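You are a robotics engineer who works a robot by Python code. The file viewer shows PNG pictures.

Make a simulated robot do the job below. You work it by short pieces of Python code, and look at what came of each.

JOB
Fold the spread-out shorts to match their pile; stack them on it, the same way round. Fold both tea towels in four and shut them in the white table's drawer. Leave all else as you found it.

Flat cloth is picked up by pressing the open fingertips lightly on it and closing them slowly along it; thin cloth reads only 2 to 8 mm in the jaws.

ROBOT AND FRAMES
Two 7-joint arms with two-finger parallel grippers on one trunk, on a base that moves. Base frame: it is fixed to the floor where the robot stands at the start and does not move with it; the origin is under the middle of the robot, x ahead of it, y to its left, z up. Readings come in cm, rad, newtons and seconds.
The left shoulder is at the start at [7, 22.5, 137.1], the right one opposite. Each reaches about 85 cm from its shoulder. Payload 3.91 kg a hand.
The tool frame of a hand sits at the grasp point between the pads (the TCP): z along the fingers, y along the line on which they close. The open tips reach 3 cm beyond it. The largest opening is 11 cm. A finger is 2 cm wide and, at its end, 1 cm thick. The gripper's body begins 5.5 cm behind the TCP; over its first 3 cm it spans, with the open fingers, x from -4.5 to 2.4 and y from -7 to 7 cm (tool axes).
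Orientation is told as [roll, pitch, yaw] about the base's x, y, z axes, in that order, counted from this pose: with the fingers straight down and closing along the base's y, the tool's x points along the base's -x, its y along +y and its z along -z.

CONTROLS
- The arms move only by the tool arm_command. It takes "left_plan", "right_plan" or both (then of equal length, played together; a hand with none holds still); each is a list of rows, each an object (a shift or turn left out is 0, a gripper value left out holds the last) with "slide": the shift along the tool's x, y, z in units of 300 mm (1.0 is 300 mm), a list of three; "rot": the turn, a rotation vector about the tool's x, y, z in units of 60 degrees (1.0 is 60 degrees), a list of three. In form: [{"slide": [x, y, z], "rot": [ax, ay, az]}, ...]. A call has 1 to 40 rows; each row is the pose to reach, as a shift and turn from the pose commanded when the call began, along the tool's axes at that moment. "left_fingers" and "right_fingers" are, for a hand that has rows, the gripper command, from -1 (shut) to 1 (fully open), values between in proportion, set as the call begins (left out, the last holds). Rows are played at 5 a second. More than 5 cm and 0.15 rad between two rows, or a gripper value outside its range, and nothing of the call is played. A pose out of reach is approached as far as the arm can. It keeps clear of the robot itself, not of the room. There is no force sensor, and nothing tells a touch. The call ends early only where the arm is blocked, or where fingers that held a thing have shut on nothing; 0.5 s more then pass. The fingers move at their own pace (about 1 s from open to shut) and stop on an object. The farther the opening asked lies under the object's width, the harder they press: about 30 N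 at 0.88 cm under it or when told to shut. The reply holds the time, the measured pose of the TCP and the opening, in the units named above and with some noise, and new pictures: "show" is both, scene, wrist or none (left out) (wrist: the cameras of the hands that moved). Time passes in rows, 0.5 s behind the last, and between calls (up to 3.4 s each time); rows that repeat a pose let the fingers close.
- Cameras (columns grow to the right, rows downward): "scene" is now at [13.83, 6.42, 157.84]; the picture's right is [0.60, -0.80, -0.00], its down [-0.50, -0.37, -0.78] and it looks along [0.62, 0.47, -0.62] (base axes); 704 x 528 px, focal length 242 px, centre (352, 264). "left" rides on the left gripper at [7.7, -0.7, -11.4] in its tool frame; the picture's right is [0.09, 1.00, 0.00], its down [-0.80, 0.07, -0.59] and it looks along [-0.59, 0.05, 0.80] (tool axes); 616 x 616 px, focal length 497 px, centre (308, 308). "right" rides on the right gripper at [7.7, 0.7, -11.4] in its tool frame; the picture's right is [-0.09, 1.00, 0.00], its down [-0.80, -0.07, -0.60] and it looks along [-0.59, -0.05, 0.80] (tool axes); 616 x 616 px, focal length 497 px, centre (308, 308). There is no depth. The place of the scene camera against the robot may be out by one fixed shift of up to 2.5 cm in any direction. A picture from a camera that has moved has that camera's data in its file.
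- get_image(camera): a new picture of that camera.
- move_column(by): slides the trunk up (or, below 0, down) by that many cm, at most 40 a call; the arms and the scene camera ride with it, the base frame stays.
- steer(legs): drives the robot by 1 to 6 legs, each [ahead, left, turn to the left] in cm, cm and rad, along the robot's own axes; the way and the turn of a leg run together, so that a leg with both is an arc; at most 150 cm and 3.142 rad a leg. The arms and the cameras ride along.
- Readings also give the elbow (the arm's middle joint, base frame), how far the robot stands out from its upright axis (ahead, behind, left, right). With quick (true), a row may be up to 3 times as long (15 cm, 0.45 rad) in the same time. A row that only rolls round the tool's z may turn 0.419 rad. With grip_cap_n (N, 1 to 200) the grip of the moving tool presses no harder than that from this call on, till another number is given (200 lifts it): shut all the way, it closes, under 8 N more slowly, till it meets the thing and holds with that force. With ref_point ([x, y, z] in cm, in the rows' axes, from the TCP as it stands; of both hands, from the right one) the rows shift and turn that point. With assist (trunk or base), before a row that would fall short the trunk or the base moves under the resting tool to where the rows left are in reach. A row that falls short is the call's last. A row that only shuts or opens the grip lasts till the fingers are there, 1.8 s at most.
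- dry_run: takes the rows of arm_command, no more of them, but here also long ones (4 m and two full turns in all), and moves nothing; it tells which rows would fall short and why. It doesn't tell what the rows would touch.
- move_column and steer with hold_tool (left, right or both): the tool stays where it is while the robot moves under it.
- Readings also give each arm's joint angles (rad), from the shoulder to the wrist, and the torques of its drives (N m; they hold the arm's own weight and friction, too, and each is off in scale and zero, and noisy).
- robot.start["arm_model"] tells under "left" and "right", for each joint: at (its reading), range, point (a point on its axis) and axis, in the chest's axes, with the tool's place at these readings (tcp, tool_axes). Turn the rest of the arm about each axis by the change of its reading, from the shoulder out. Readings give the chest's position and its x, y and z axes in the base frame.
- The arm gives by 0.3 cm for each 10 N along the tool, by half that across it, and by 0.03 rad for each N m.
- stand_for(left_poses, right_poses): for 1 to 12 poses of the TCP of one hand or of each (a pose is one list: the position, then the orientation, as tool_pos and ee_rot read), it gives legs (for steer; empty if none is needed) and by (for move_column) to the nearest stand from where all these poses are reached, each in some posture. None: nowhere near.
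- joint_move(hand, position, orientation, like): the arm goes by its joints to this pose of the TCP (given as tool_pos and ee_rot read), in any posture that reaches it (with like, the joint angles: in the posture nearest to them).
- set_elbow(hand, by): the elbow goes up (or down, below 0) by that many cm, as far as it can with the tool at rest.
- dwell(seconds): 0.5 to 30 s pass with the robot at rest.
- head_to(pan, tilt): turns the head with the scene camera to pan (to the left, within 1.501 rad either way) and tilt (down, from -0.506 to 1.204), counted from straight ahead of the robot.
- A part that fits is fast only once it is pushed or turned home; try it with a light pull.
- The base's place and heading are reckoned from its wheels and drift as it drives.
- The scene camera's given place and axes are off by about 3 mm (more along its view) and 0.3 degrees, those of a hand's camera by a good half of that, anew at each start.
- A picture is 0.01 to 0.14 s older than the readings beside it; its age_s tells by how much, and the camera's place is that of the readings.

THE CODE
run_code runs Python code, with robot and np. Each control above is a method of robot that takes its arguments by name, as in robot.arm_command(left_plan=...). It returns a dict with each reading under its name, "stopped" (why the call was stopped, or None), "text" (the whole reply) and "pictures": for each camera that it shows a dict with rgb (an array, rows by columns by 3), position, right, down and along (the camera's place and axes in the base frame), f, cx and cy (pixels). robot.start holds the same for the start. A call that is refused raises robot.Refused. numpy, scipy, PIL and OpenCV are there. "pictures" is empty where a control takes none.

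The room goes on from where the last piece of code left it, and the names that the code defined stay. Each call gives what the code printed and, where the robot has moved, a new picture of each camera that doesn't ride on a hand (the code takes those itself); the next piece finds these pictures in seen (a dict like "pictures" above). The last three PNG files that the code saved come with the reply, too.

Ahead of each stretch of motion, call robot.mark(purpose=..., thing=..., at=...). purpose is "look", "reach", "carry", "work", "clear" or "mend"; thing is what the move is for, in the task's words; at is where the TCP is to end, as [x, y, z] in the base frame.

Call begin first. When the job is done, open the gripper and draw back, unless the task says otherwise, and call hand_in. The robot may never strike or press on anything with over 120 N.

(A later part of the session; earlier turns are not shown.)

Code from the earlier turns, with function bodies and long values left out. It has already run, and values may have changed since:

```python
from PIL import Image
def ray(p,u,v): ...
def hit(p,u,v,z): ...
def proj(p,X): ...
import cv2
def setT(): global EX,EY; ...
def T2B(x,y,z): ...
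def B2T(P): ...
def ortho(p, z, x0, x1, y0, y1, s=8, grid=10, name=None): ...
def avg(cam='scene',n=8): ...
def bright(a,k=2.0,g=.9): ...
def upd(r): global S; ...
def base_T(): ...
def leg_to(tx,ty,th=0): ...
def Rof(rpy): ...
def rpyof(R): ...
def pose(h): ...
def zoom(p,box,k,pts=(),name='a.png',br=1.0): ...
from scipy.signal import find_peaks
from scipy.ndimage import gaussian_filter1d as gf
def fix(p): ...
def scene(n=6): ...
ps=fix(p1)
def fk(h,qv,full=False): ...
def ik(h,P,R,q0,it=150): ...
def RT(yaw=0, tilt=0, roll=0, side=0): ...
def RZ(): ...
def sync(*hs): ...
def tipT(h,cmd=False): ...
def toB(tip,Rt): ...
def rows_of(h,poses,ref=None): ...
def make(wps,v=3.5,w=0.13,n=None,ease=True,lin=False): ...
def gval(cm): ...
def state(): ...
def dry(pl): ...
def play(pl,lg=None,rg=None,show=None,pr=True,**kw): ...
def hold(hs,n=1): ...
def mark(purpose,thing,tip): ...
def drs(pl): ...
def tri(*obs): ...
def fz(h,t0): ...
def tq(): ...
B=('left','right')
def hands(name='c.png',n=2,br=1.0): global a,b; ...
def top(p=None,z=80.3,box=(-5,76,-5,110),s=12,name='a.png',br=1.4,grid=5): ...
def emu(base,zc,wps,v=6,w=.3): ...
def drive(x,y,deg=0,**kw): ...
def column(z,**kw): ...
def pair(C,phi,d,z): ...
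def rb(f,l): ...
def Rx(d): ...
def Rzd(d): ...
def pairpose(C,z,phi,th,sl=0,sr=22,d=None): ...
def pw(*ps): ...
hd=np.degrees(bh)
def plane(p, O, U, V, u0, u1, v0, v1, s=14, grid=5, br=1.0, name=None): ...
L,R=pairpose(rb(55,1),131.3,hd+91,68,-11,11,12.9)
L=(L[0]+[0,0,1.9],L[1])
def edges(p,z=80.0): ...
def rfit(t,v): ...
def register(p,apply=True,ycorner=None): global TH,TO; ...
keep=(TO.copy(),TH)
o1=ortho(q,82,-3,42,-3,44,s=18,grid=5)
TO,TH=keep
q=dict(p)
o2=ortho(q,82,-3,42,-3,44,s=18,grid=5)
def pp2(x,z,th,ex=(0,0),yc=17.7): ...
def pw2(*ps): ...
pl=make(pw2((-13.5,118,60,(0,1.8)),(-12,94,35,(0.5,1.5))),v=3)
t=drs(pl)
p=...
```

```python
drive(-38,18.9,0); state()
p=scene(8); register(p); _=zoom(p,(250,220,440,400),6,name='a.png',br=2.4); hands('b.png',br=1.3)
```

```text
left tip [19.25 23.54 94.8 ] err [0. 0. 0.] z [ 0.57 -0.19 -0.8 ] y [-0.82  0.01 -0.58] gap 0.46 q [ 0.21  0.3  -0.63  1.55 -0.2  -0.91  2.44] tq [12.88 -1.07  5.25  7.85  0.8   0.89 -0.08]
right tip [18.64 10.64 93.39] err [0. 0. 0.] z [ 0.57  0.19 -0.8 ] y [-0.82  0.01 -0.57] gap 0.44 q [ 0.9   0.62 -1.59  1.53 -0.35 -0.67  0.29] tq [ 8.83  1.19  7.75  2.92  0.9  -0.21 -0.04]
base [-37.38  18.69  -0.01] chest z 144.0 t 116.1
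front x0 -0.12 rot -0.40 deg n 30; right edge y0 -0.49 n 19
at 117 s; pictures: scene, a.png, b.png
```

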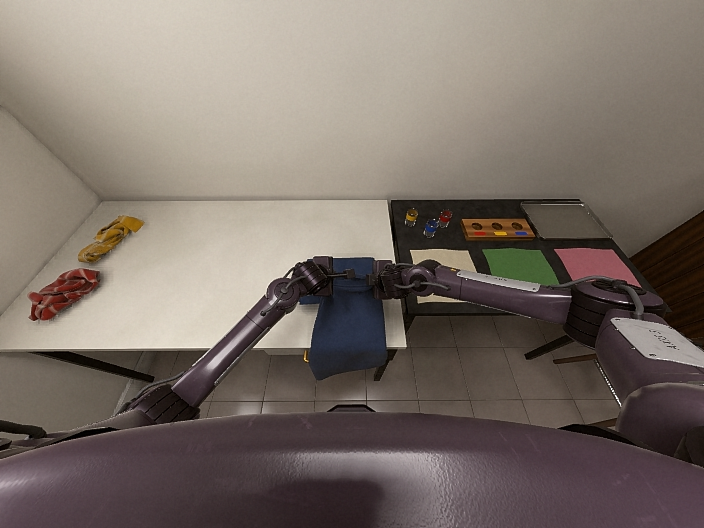

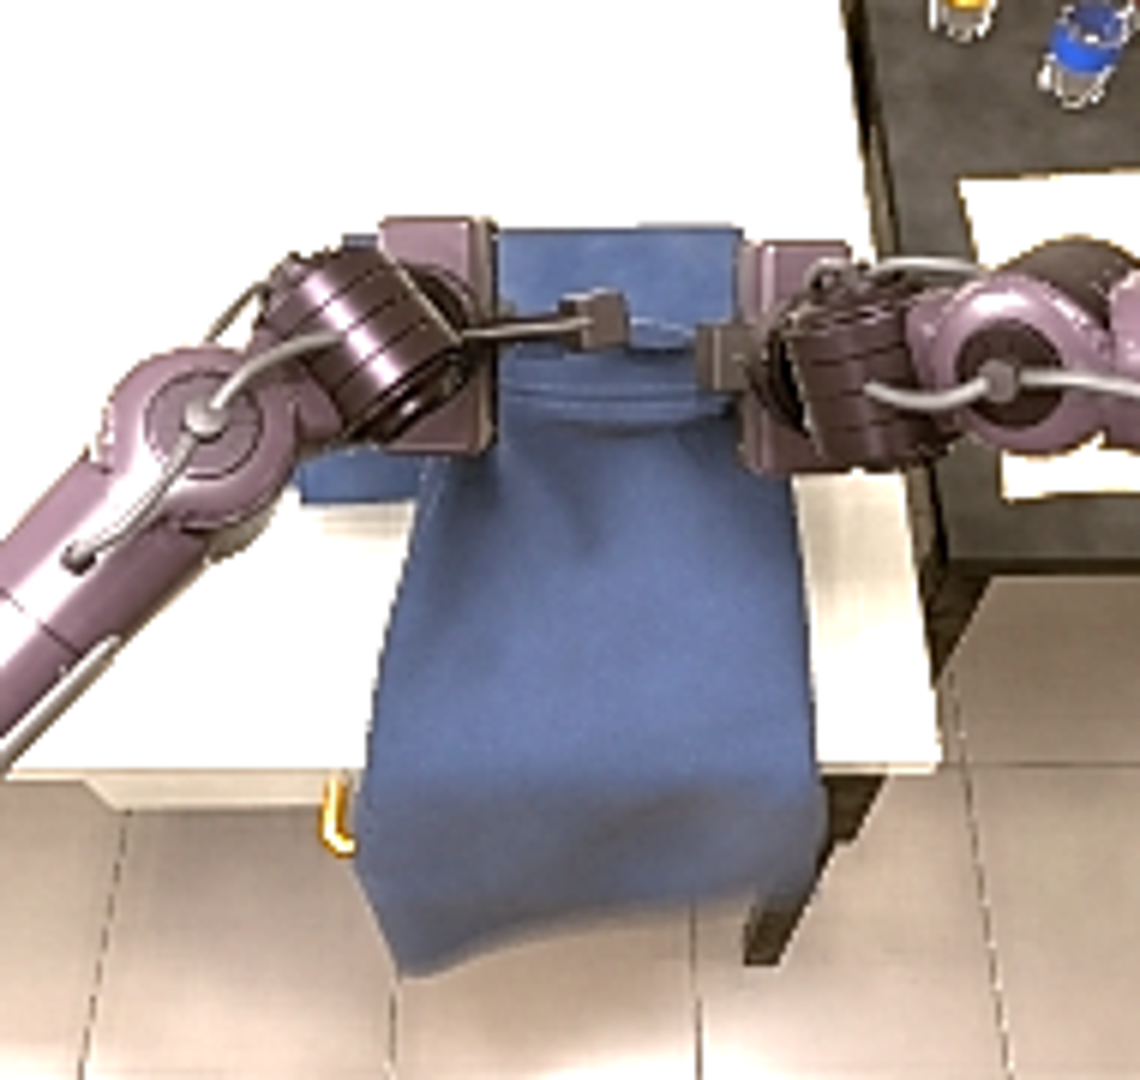

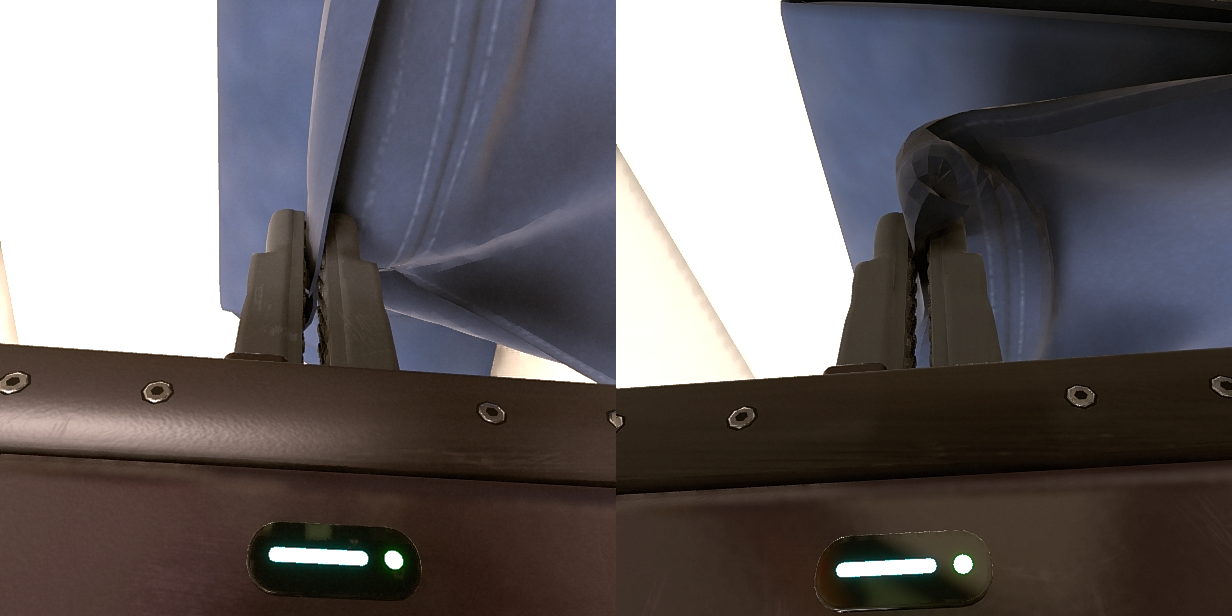

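```python
state()
drive(-25,20.5,0); state()
p=scene(8); register(p)
q=dict(p); q['rgb']=bright(q['rgb'],2.4); _=ortho(q,80.8,-15,42,-3,46,s=18,grid=5,name='a.png')
```

```text
left tip [19.2  24.17 94.8 ] err [0. 0. 0.] z [ 0.57 -0.19 -0.8 ] y [-0.82  0.   -0.58] gap 0.46 q [ 0.21  0.3  -0.63  1.55 -0.2  -0.91  2.44] tq [12.88 -1.07  5.25  7.85  0.8   0.89 -0.08]
right tip [18.68 11.26 93.39] err [0. 0. 0.] z [ 0.56  0.19 -0.8 ] y [-0.82  0.01 -0.57] gap 0.44 q [ 0.9   0.62 -1.59  1.53 -0.35 -0.67  0.29] tq [ 8.83  1.19  7.75  2.92  0.9  -0.21 -0.04]
base [-37.4   18.92  -0.01] chest z 144.0 t 116.1
left tip [31.78 26.12 94.65] err [0. 0. 0.] z [ 0.57 -0.19 -0.8 ] y [-0.82 -0.   -0.58] gap 0.46 q [ 0.21  0.3  -0.64  1.55 -0.2  -0.91  2.43] tq [11.63 -0.31  4.41  8.22  0.9   0.67 -0.01]
right tip [31.34 13.26 93.28] err [0. 0. 0.] z [ 0.56  0.19 -0.8 ] y [-0.82  0.   -0.57] gap 0.44 q [ 0.9   0.62 -1.59  1.53 -0.35 -0.67  0.29] tq [ 8.43  1.82  6.97  3.69  1.06 -0.29  0.02]
base [-24.61  20.51  -0.  ] chest z 143.99 t 121.1
front x0 0.08 rot -0.11 deg n 23; right edge y0 -0.02 n 21
at 121 s; pictures: scene, a.png
```

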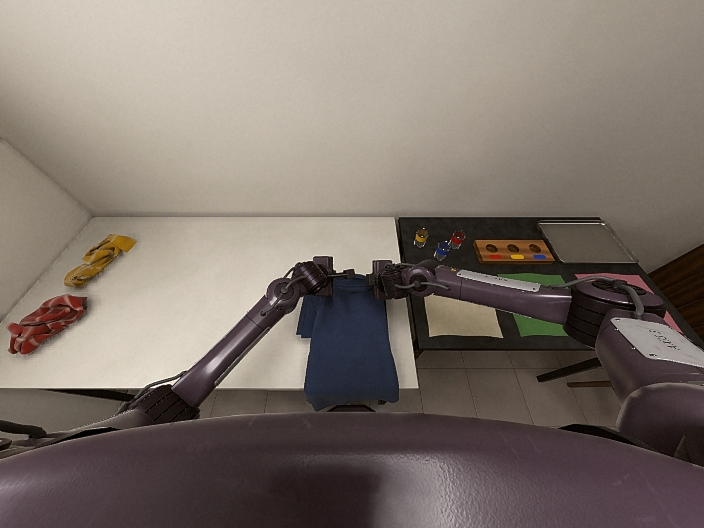

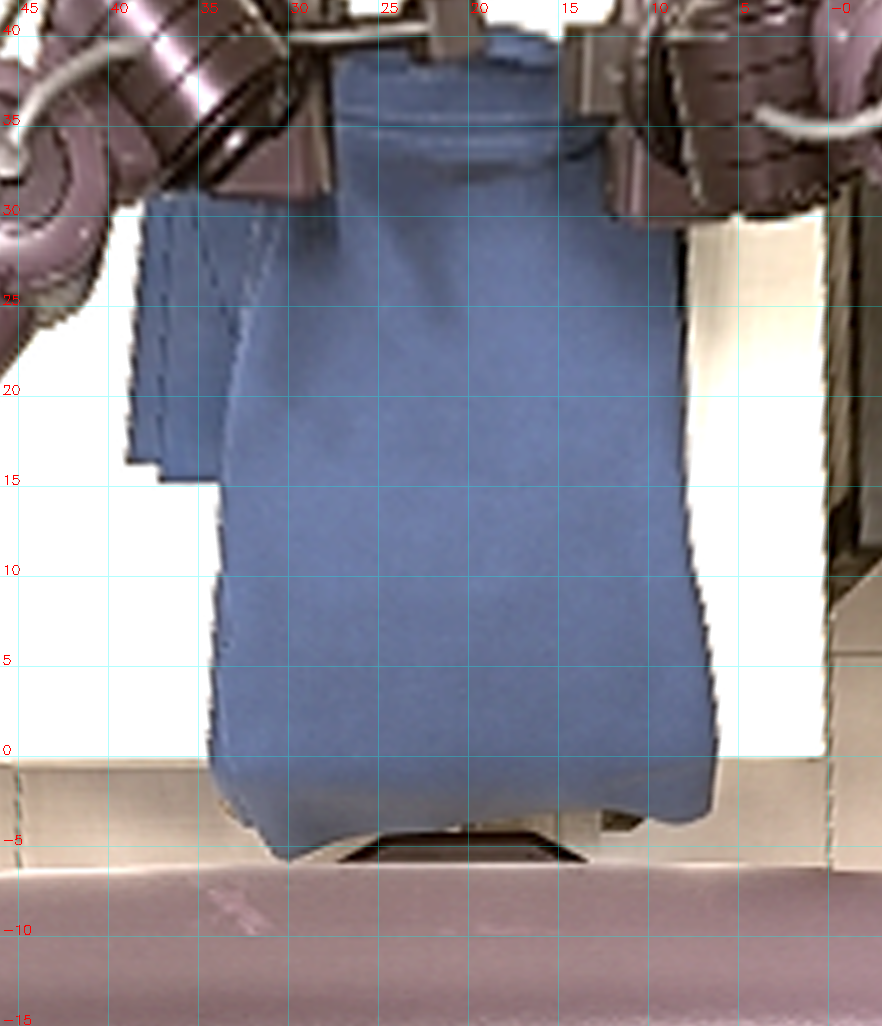

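```python
def pw3(*ps):
    w={'left':[],'right':[]}
    for (x,y,z,phi,th,dz) in ps:
        d=np.sqrt(13.0**2-dz**2)
        L,R=pairpose((x,y),z,phi,th,-11,11,d)
        w['left'].append((L[0]+[0,0,dz/2],L[1])); w['right'].append((R[0]-[0,0,dz/2],R[1]))
    return w
pl=make(pw3((36,20,94.5,79,36,1.7),(42,20,98.5,77,42,2.0)),v=2); t=drs(pl); print(t)
if t.startswith('every') and play(pl):
    p=scene(8); q=dict(p); q['rgb']=bright(q['rgb'],2.4); _=ortho(q,82,-8,50,-3,46,s=18,grid=5,name='a.png'); hands('b.png',br=1.3)
```

```text
every row is in reach
left tip [43.36 26.18 99.51] err [-0.08 -0.08  0.01] z [ 0.6  -0.34 -0.73] y [-0.72  0.16 -0.67] gap 0.44 q [ 0.51  0.2  -0.49  1.19 -0.5  -0.68  2.29] tq [18.13 -0.17  5.2   7.93  0.92  0.98 -0.14]
right tip [40.54 13.78 97.53] err [-0.01  0.04  0.03] z [ 0.68  0.04 -0.73] y [-0.73  0.17 -0.67] gap 0.44 q [ 0.95  0.45 -1.49  1.31 -0.34 -0.81  0.35] tq [10.07  0.31  7.3   2.72  0.97 -0.29  0.  ]
base [-24.74  20.49   0.  ] chest z 144.05 t 123.7
at 124 s; pictures: scene, a.png, b.png
```

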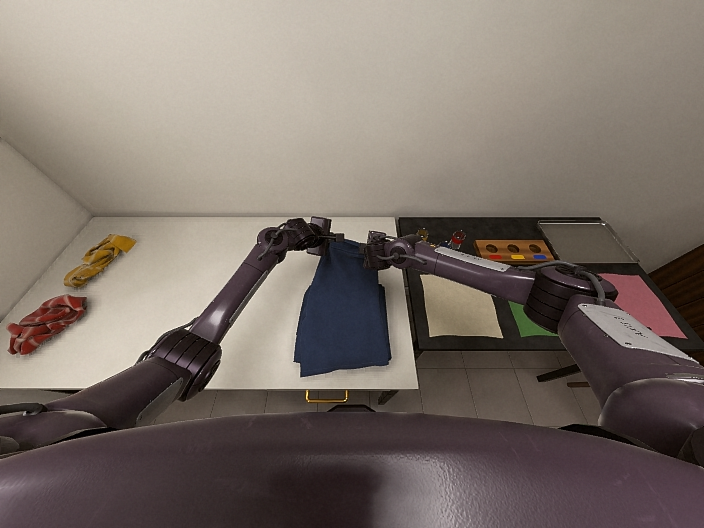

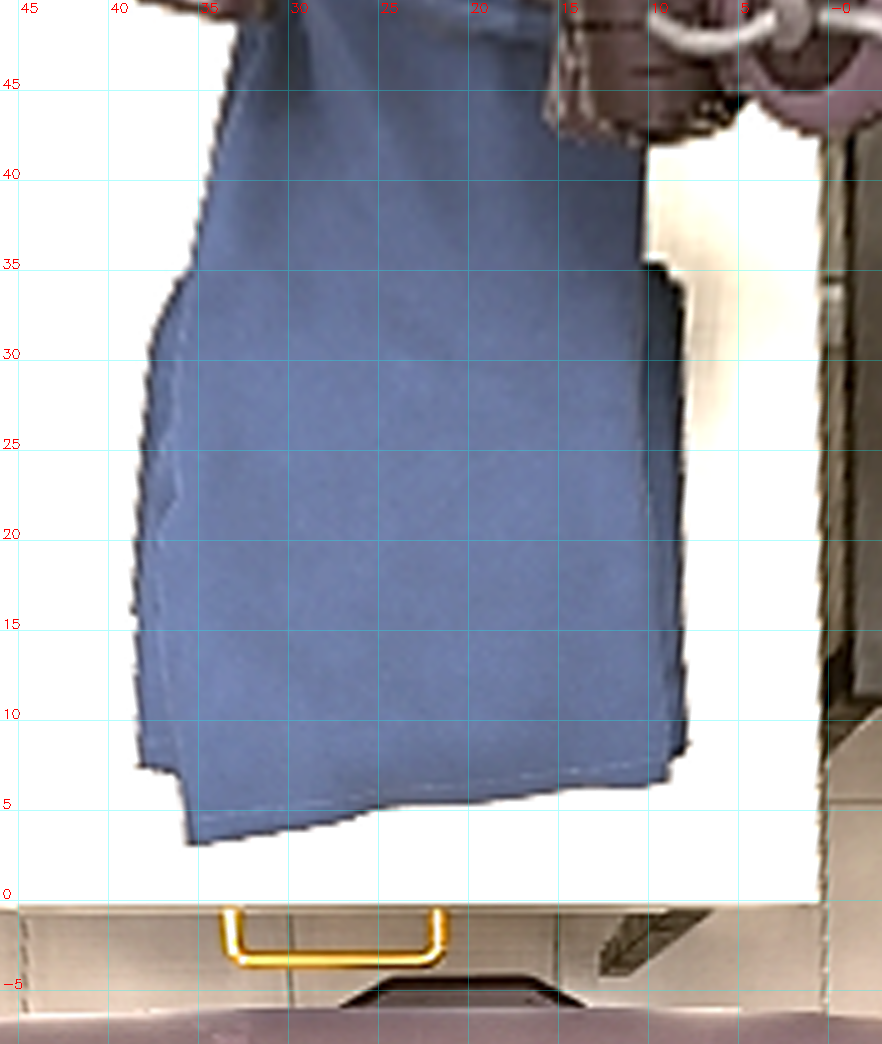

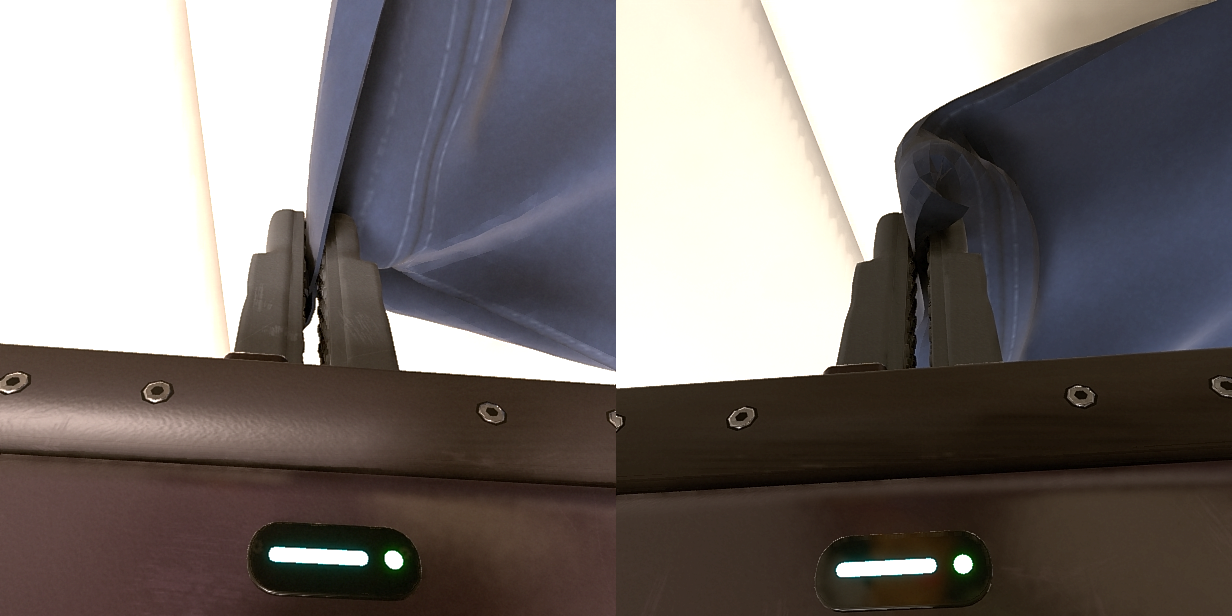

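```python
pl=make(pw3((46.6,19.0,103,77,48,2.1)),v=1.6); t=drs(pl); print(t)
if t.startswith('every') and play(pl):
    p=scene(8); q=dict(p); q['rgb']=bright(q['rgb'],2.4); _=ortho(q,82.4,-2,50,-3,46,s=20,grid=5,name='a.png'); hands('b.png',br=1.3)
```

```text
every row is in reach
left tip [ 48.02  25.23 104.04] err [-0.02 -0.02 -0.01] z [ 0.67 -0.35 -0.65] y [-0.65  0.15 -0.74] gap 0.44 q [ 0.61  0.16 -0.48  1.11 -0.46 -0.62  2.24] tq [18.22 -0.12  4.62  8.13  1.02  1.07 -0.09]
right tip [ 45.1   12.79 102.02] err [-0.06  0.04  0.07] z [ 0.75  0.02 -0.66] y [-0.66  0.15 -0.74] gap 0.44 q [ 1.04  0.44 -1.51  1.28 -0.3  -0.8   0.32] tq [10.32  1.05  7.45  2.71  1.2  -0.35  0.03]
base [-24.73  20.49   0.  ] chest z 144.02 t 125.9
at 126 s; pictures: scene, a.png, b.png
```

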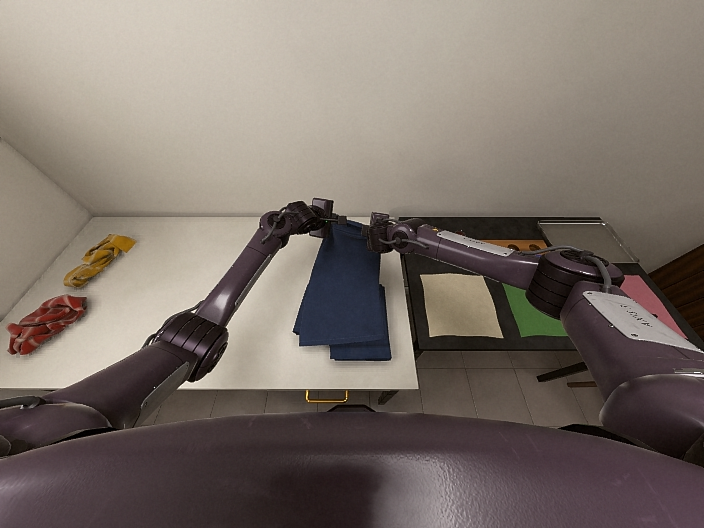

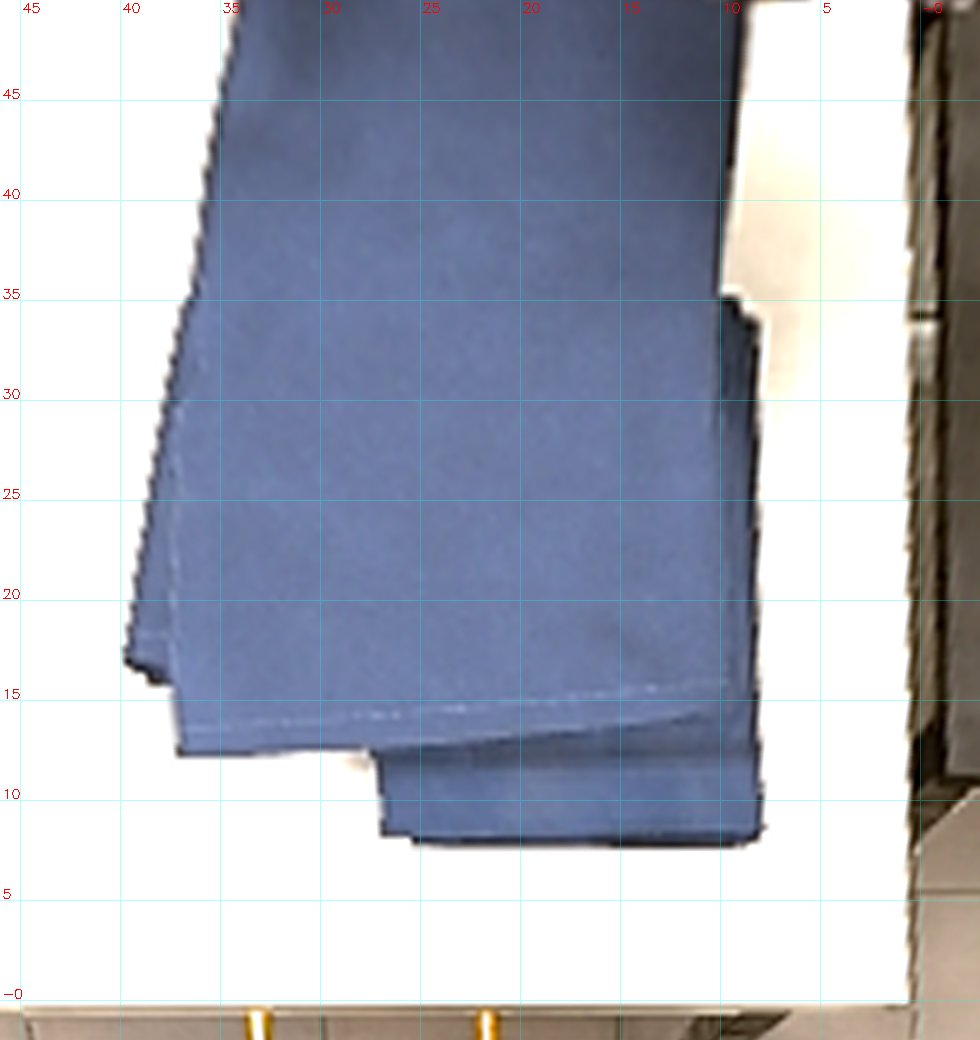

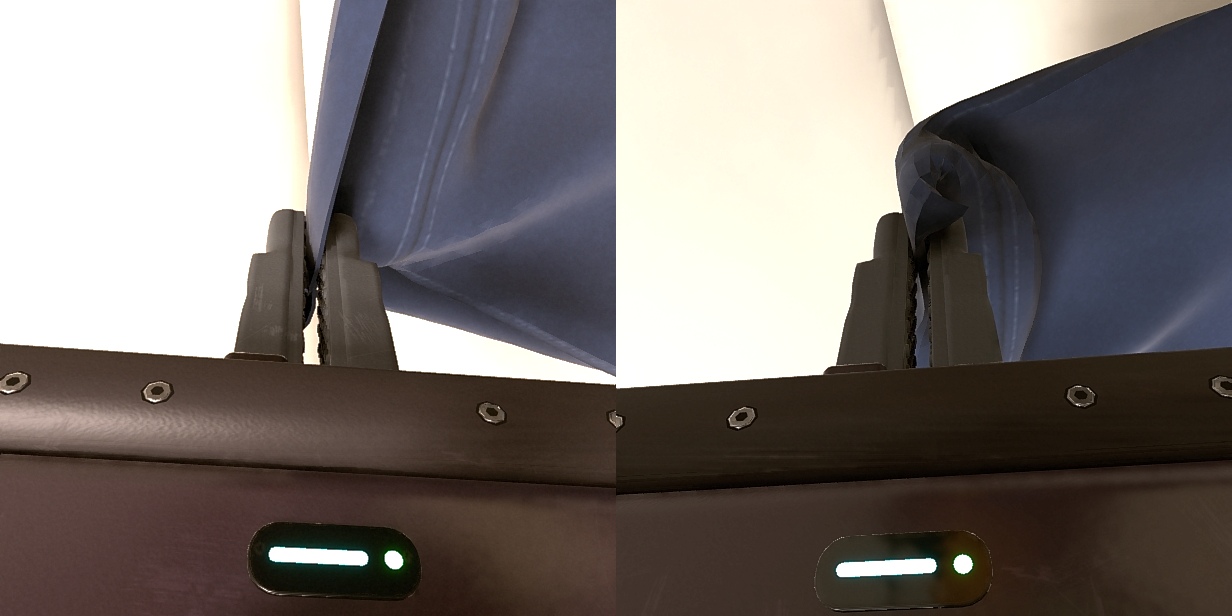

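```python
pl=make(pw3((40.5,18.9,106,80,50,2.0),(34.5,18.7,104,85,50,1.4),(24,18.4,94.2,89,50,0.6),(15,18.2,86.6,91,50,0.2)),v=2.2); t=drs(pl); print(t)
if t.startswith('every'):
    mark('work','cross fold of the shorts on the pile',(12.2,18,83.7))
    play(pl)
    p=scene(8); q=dict(p); q['rgb']=bright(q['rgb'],2.4); _=ortho(q,83,-2,50,-3,46,s=20,grid=5,name='a.png'); hands('b.png',br=1.3)
```

```text
every row is in reach
left tip [14.8  24.68 86.65] err [-0.09 -0.01 -0.05] z [ 0.75 -0.18 -0.63] y [-0.64 -0.02 -0.77] gap 0.44 q [-0.13  0.42 -1.07  1.58  0.64 -0.43  2.14] tq [ 3.84 -1.36  1.47  6.76  0.61  1.02 -0.01]
right tip [15.11 11.72 86.58] err [-0.01  0.01  0.08] z [ 0.75  0.21 -0.63] y [-0.64 -0.01 -0.77] gap 0.44 q [ 0.69  0.61 -2.17  1.61  0.86 -0.76 -0.24] tq [3.87 2.16 3.09 4.33 1.06 0.15 0.01]
base [-24.74  20.49   0.  ] chest z 143.96 t 132.0
at 132 s; pictures: scene, a.png, b.png
```

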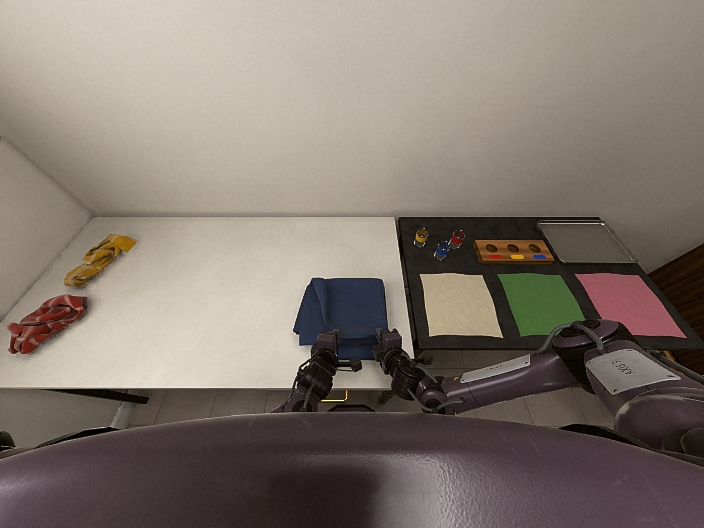

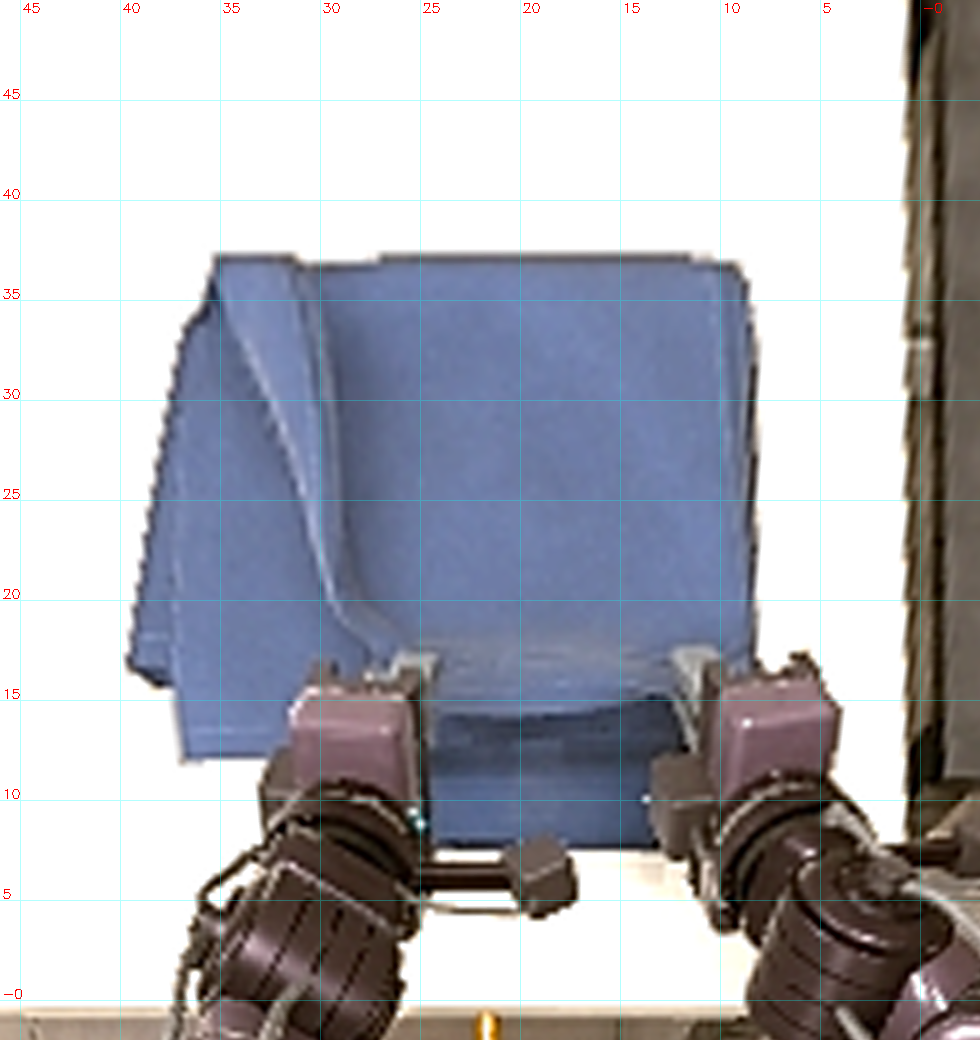

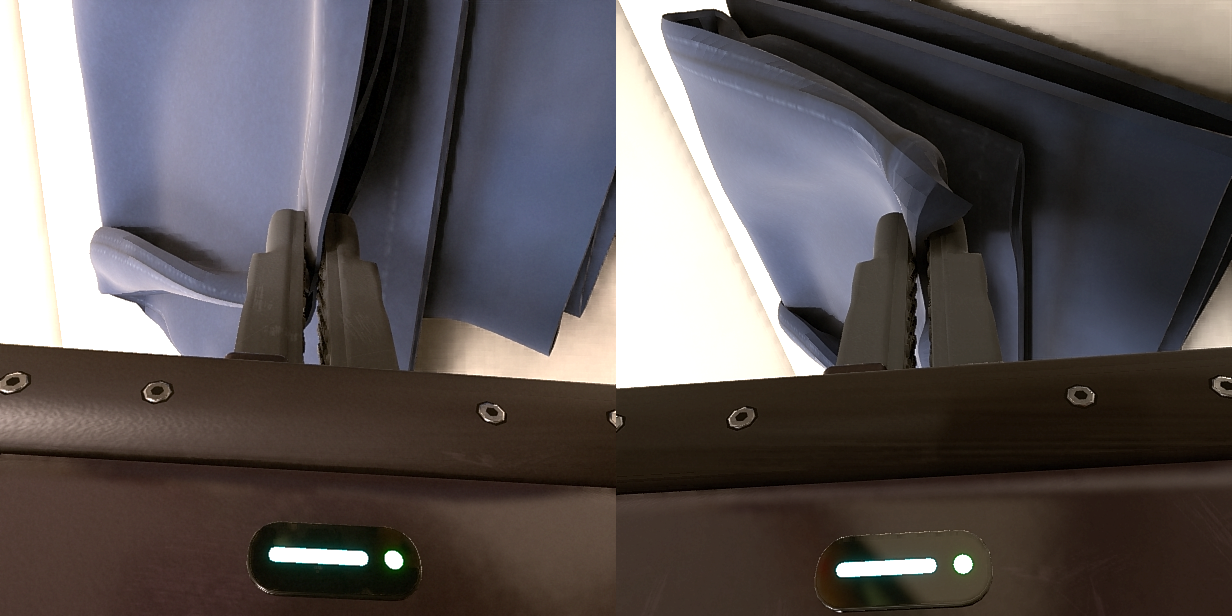

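```python
state()
a=avg('left',6); _=zoom(a,(60,170,300,370),6,name='a.png',br=1.3)
p=scene(12); g=p['rgb'].astype(float)[265:365,285:395]; g=np.clip((g-20)/70,0,1)*255
Image.fromarray(g.astype('u1')).resize((1100,1000),Image.BICUBIC).save('b.png')
print(tri((a,101,293),(p,312,279)), tri((a,105,228),(p,323,279)))
```

```text
left tip [14.8  24.68 86.65] err [-0.09 -0.01 -0.05] z [ 0.75 -0.18 -0.63] y [-0.64 -0.02 -0.77] gap 0.44 q [-0.13  0.42 -1.07  1.58  0.64 -0.43  2.14] tq [ 3.84 -1.36  1.47  6.76  0.61  1.02 -0.01]
right tip [15.11 11.72 86.58] err [-0.01  0.01  0.08] z [ 0.75  0.21 -0.63] y [-0.64 -0.01 -0.77] gap 0.44 q [ 0.69  0.61 -2.17  1.61  0.86 -0.76 -0.24] tq [3.87 2.16 3.09 4.33 1.06 0.15 0.01]
base [-24.74  20.49   0.  ] chest z 143.96 t 132.0
(array([34.47, 34.74, 86.75]), [array([-0.6, -1.7]), array([-0.3,  0.1])]) (array([35.13, 30.72, 85.85]), [array([0.4, 1.2]), array([ 0.2, -0.1])])
at 132 s; pictures: a.png, b.png
```

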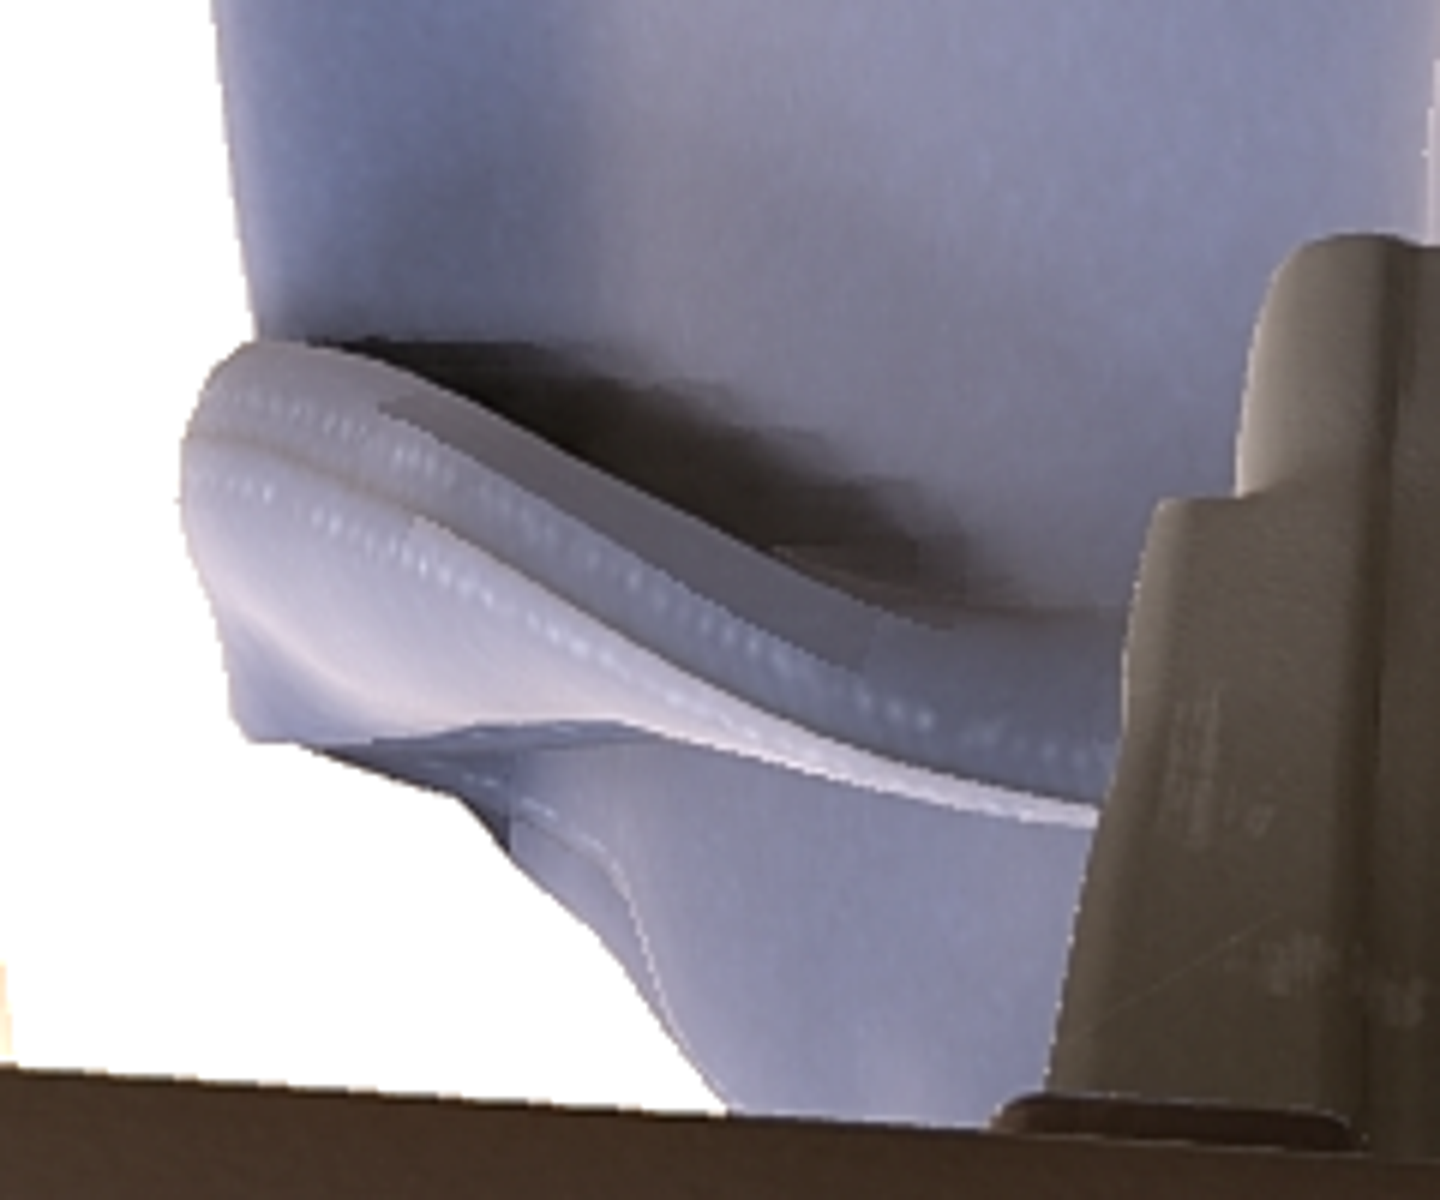

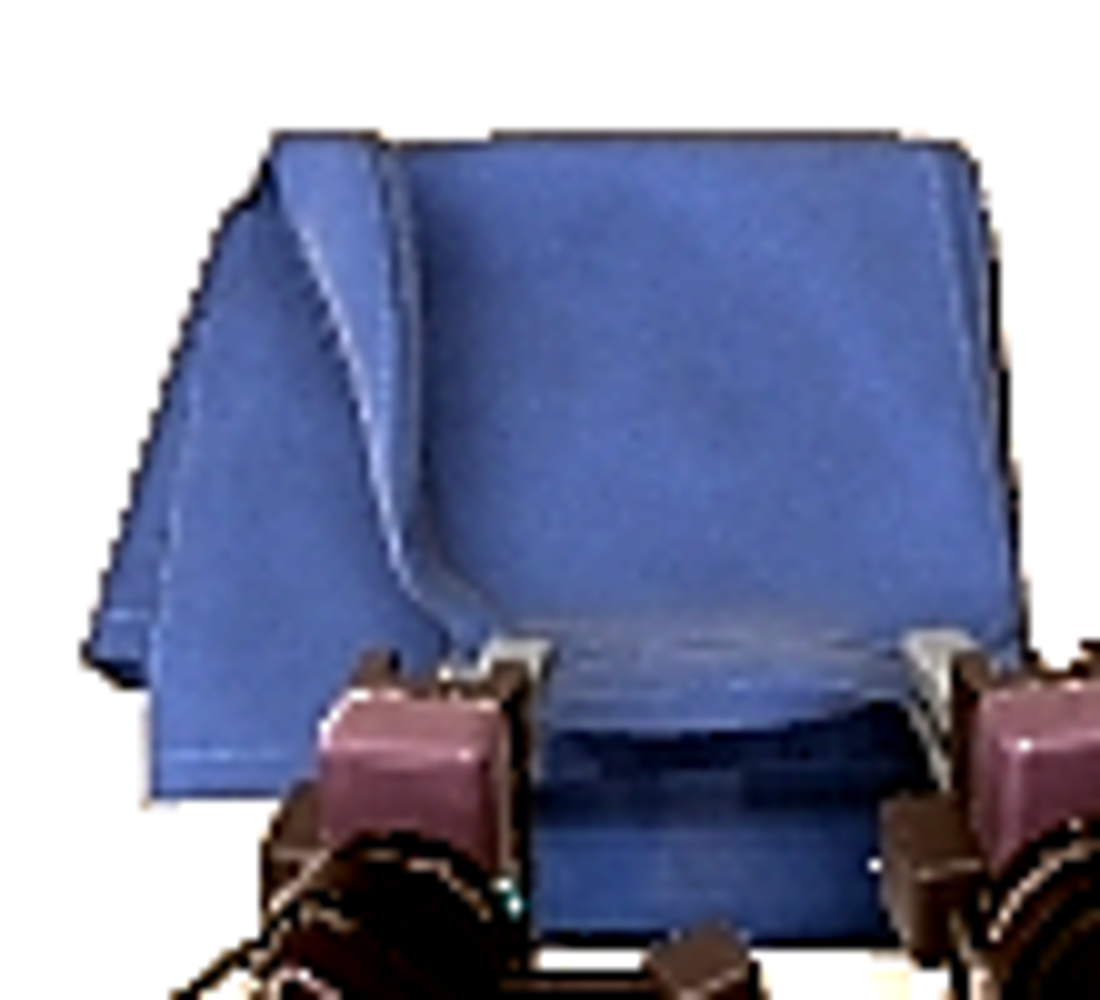

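```python
pl=make(pw3((12.3,18.1,84.0,91,50,0.0)),v=1.3); t=drs(pl); print(t)
if t.startswith('every') and play(pl):
    p=scene(8); q=dict(p); q['rgb']=bright(q['rgb'],2.4); _=ortho(q,83,-2,50,-3,46,s=20,grid=5,name='a.png')
    mark('clear','shorts',(2,18,92))
    play(hold(B,1),lg=2.2,rg=2.2,pr=False); hands('b.png',br=1.3)
```

```text
every row is in reach
left tip [12.28 24.55 84.16] err [ 0.09 -0.05  0.16] z [ 0.76 -0.18 -0.62] y [-0.64 -0.02 -0.77] gap 0.46 q [-0.16  0.38 -1.09  1.49  0.68 -0.34  2.15] tq [ 0.77 -0.65 -0.31  5.1  -0.05 -0.21  0.02]
right tip [12.47 11.6  84.17] err [0.06 0.   0.17] z [ 0.75  0.21 -0.62] y [-0.64 -0.01 -0.77] gap 0.44 q [ 0.57  0.57 -2.14  1.51  0.94 -0.7  -0.3 ] tq [ 1.33  2.06  1.4   4.4   0.1  -0.15  0.06]
base [-24.73  20.49   0.  ] chest z 144.07 t 133.2
at 134 s; pictures: scene, a.png, b.png
```

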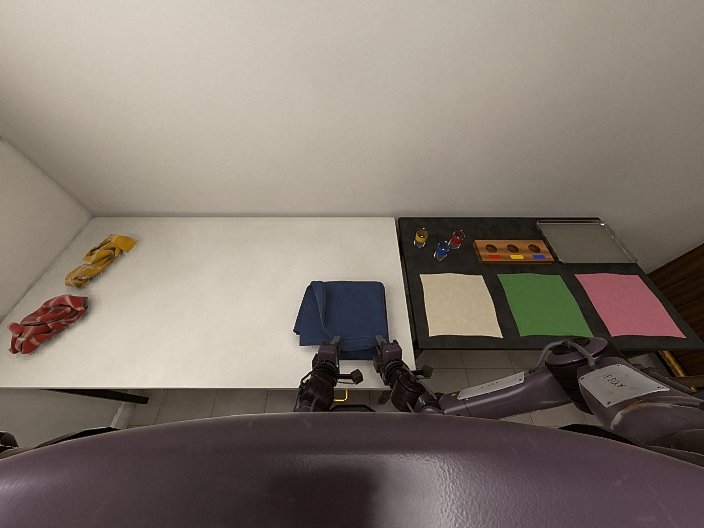

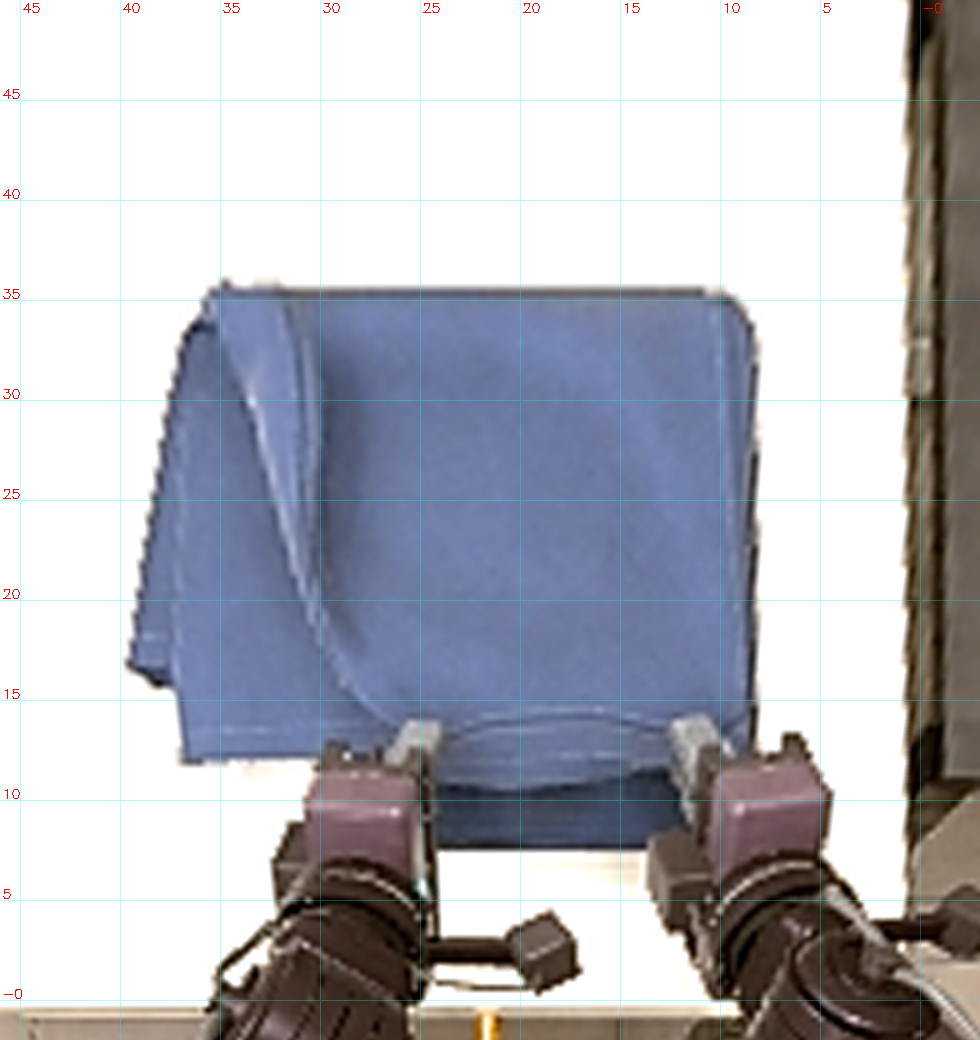

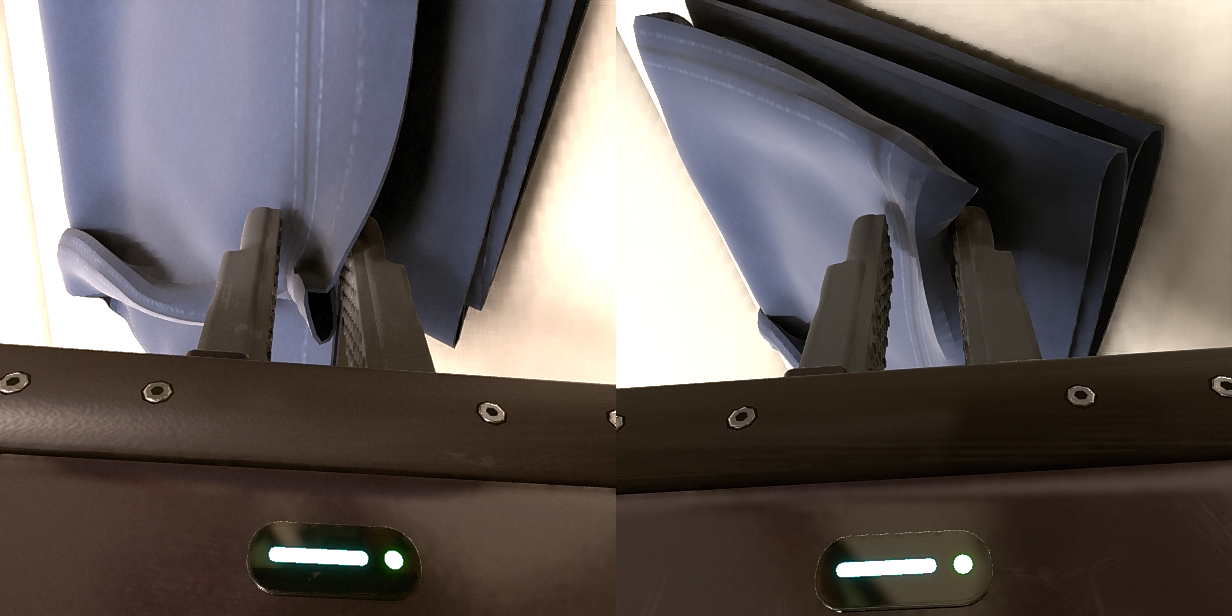

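```python
RLc=tipT('left',True)[1]; RRc=tipT('right',True)[1]
pl=make({'left':[((9.5,25,85.6),RLc),((6,27,88),RLc),((12,36,97),RT(-15,35,75))],'right':[((9.7,11.2,85.6),RRc),((6.2,10,88),RRc),((8,0,99),RT(5,40,70))]},v=2.5); t=drs(pl); print(t)
if t.startswith('every') and play(pl):
    p=scene(12); q=dict(p); q['rgb']=bright(q['rgb'],2.4); _=ortho(q,83.5,-2,50,-3,46,s=20,grid=5,name='a.png'); hands('b.png',br=1.3)
```

```text
every row is in reach
left tip [11.93 35.99 96.93] err [-0.07 -0.01 -0.07] z [ 0.55 -0.15 -0.82] y [-0.7   0.45 -0.55] gap 2.16 q [-0.14  1.01 -0.86  2.19  0.07 -0.89  2.24] tq [ 4.06  5.41  4.46  6.28  0.83  0.49 -0.11]
right tip [ 7.97 -0.05 99.11] err [-0.03 -0.05  0.11] z [ 0.65  0.06 -0.76] y [-0.74  0.28 -0.61] gap 2.24 q [ 0.6   1.24 -1.98  2.3   0.82 -0.86 -0.28] tq [1.27 4.77 2.78 5.81 0.83 0.32 0.  ]
base [-24.74  20.49   0.  ] chest z 143.97 t 137.1
at 137 s; pictures: scene, a.png, b.png
```

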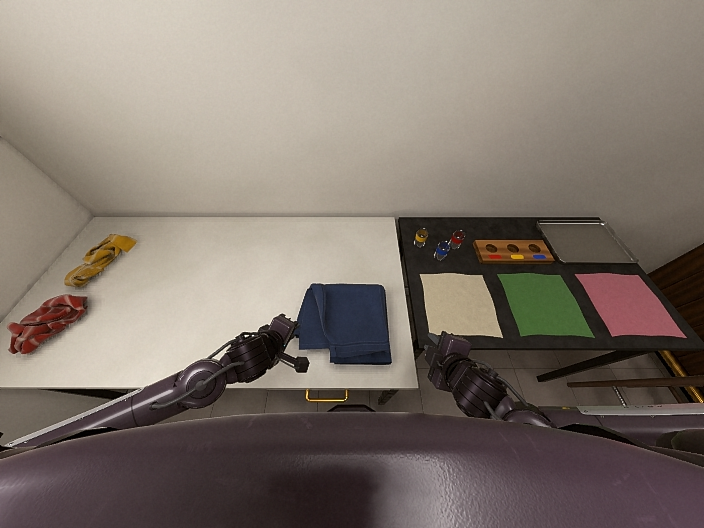

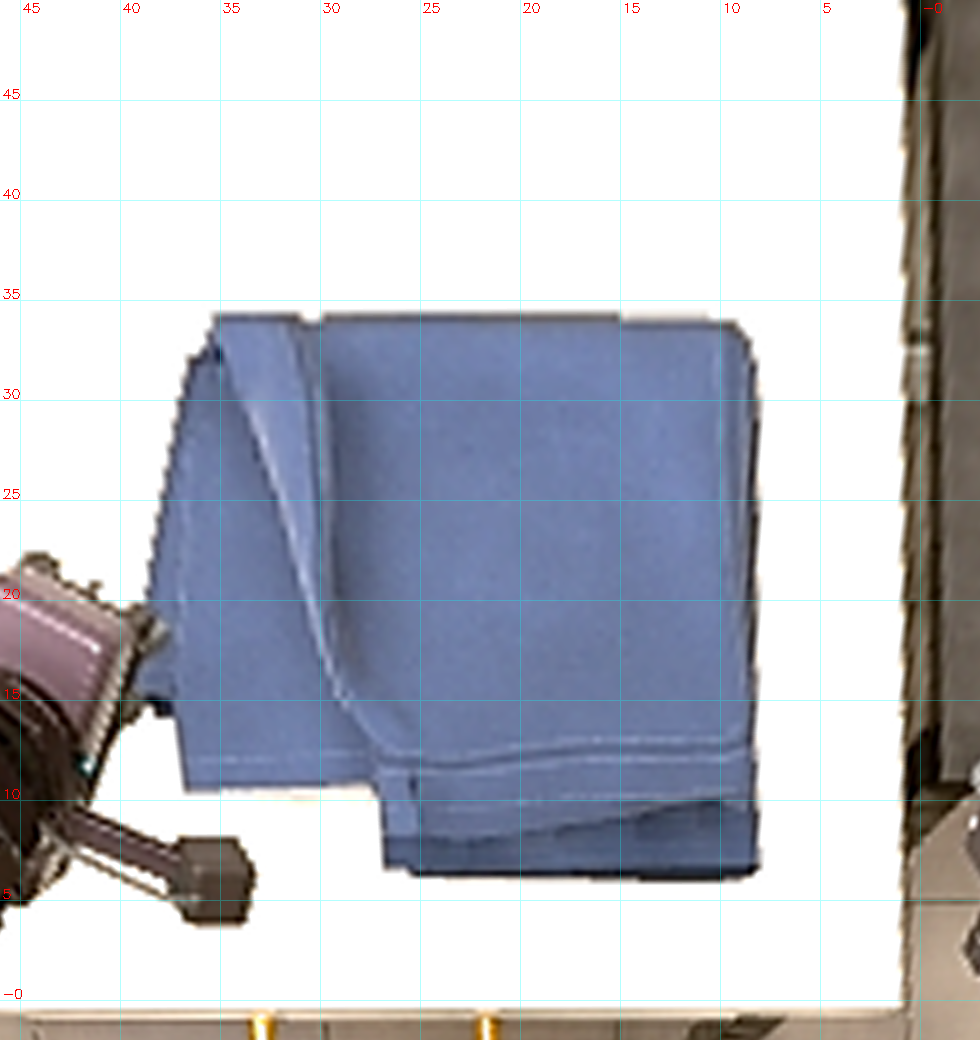

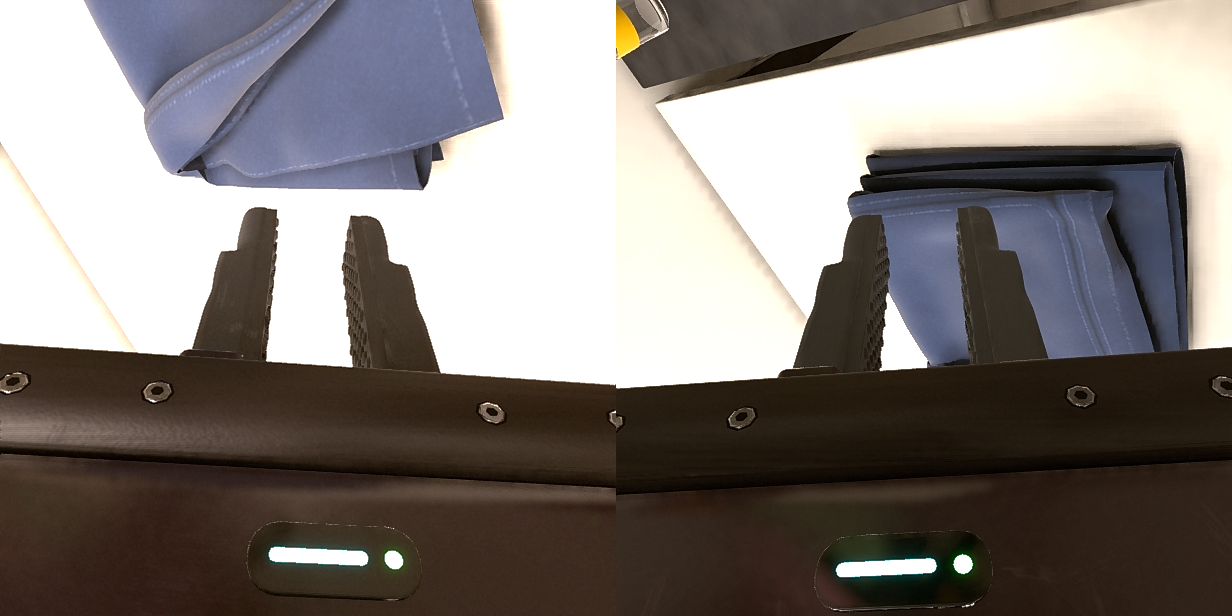

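```python
a=avg('left',6); b=avg('right',6)
def epi(pa,uv,pb,zs):
    return [(z,B2T(hit(pa,*uv,z)).round(1),proj(pb,hit(pa,*uv,z)).round(1)) for z in zs]
im=zoom(a,(120,0,360,200),5,name=None,br=1.4)
for (x,y) in[(22,29.4),(26,29.4),(30,29.7),(33,30.7)]:
    uv=proj(p,T2B(x,y,83.5))
    for z in(84,85,86,87,88):
        X=hit(p,*uv,z); u=proj(a,X); c=(int((u[0]-120)*5),int(u[1]*5)); cv2.circle(im,c,3,(0,255,0),-1); cv2.putText(im,str(z),(c[0]+4,c[1]),0,.5,(255,255,0),1)
    print(x,y,B2T(hit(p,*uv,86)))
Image.fromarray(im).save('a.png')
print(tri((b,234,200),(p,382,285)))
```

```text
22 29.4 [20.91 29.1  86.  ]
26 29.4 [24.78 29.1  86.  ]
30 29.7 [28.65 29.39 86.  ]
33 30.7 [31.55 30.36 86.  ]
(array([32.98,  9.29, 85.21]), [array([0.3, 0. ]), array([ 0. , -0.1])])
at 137 s; pictures: a.png
```

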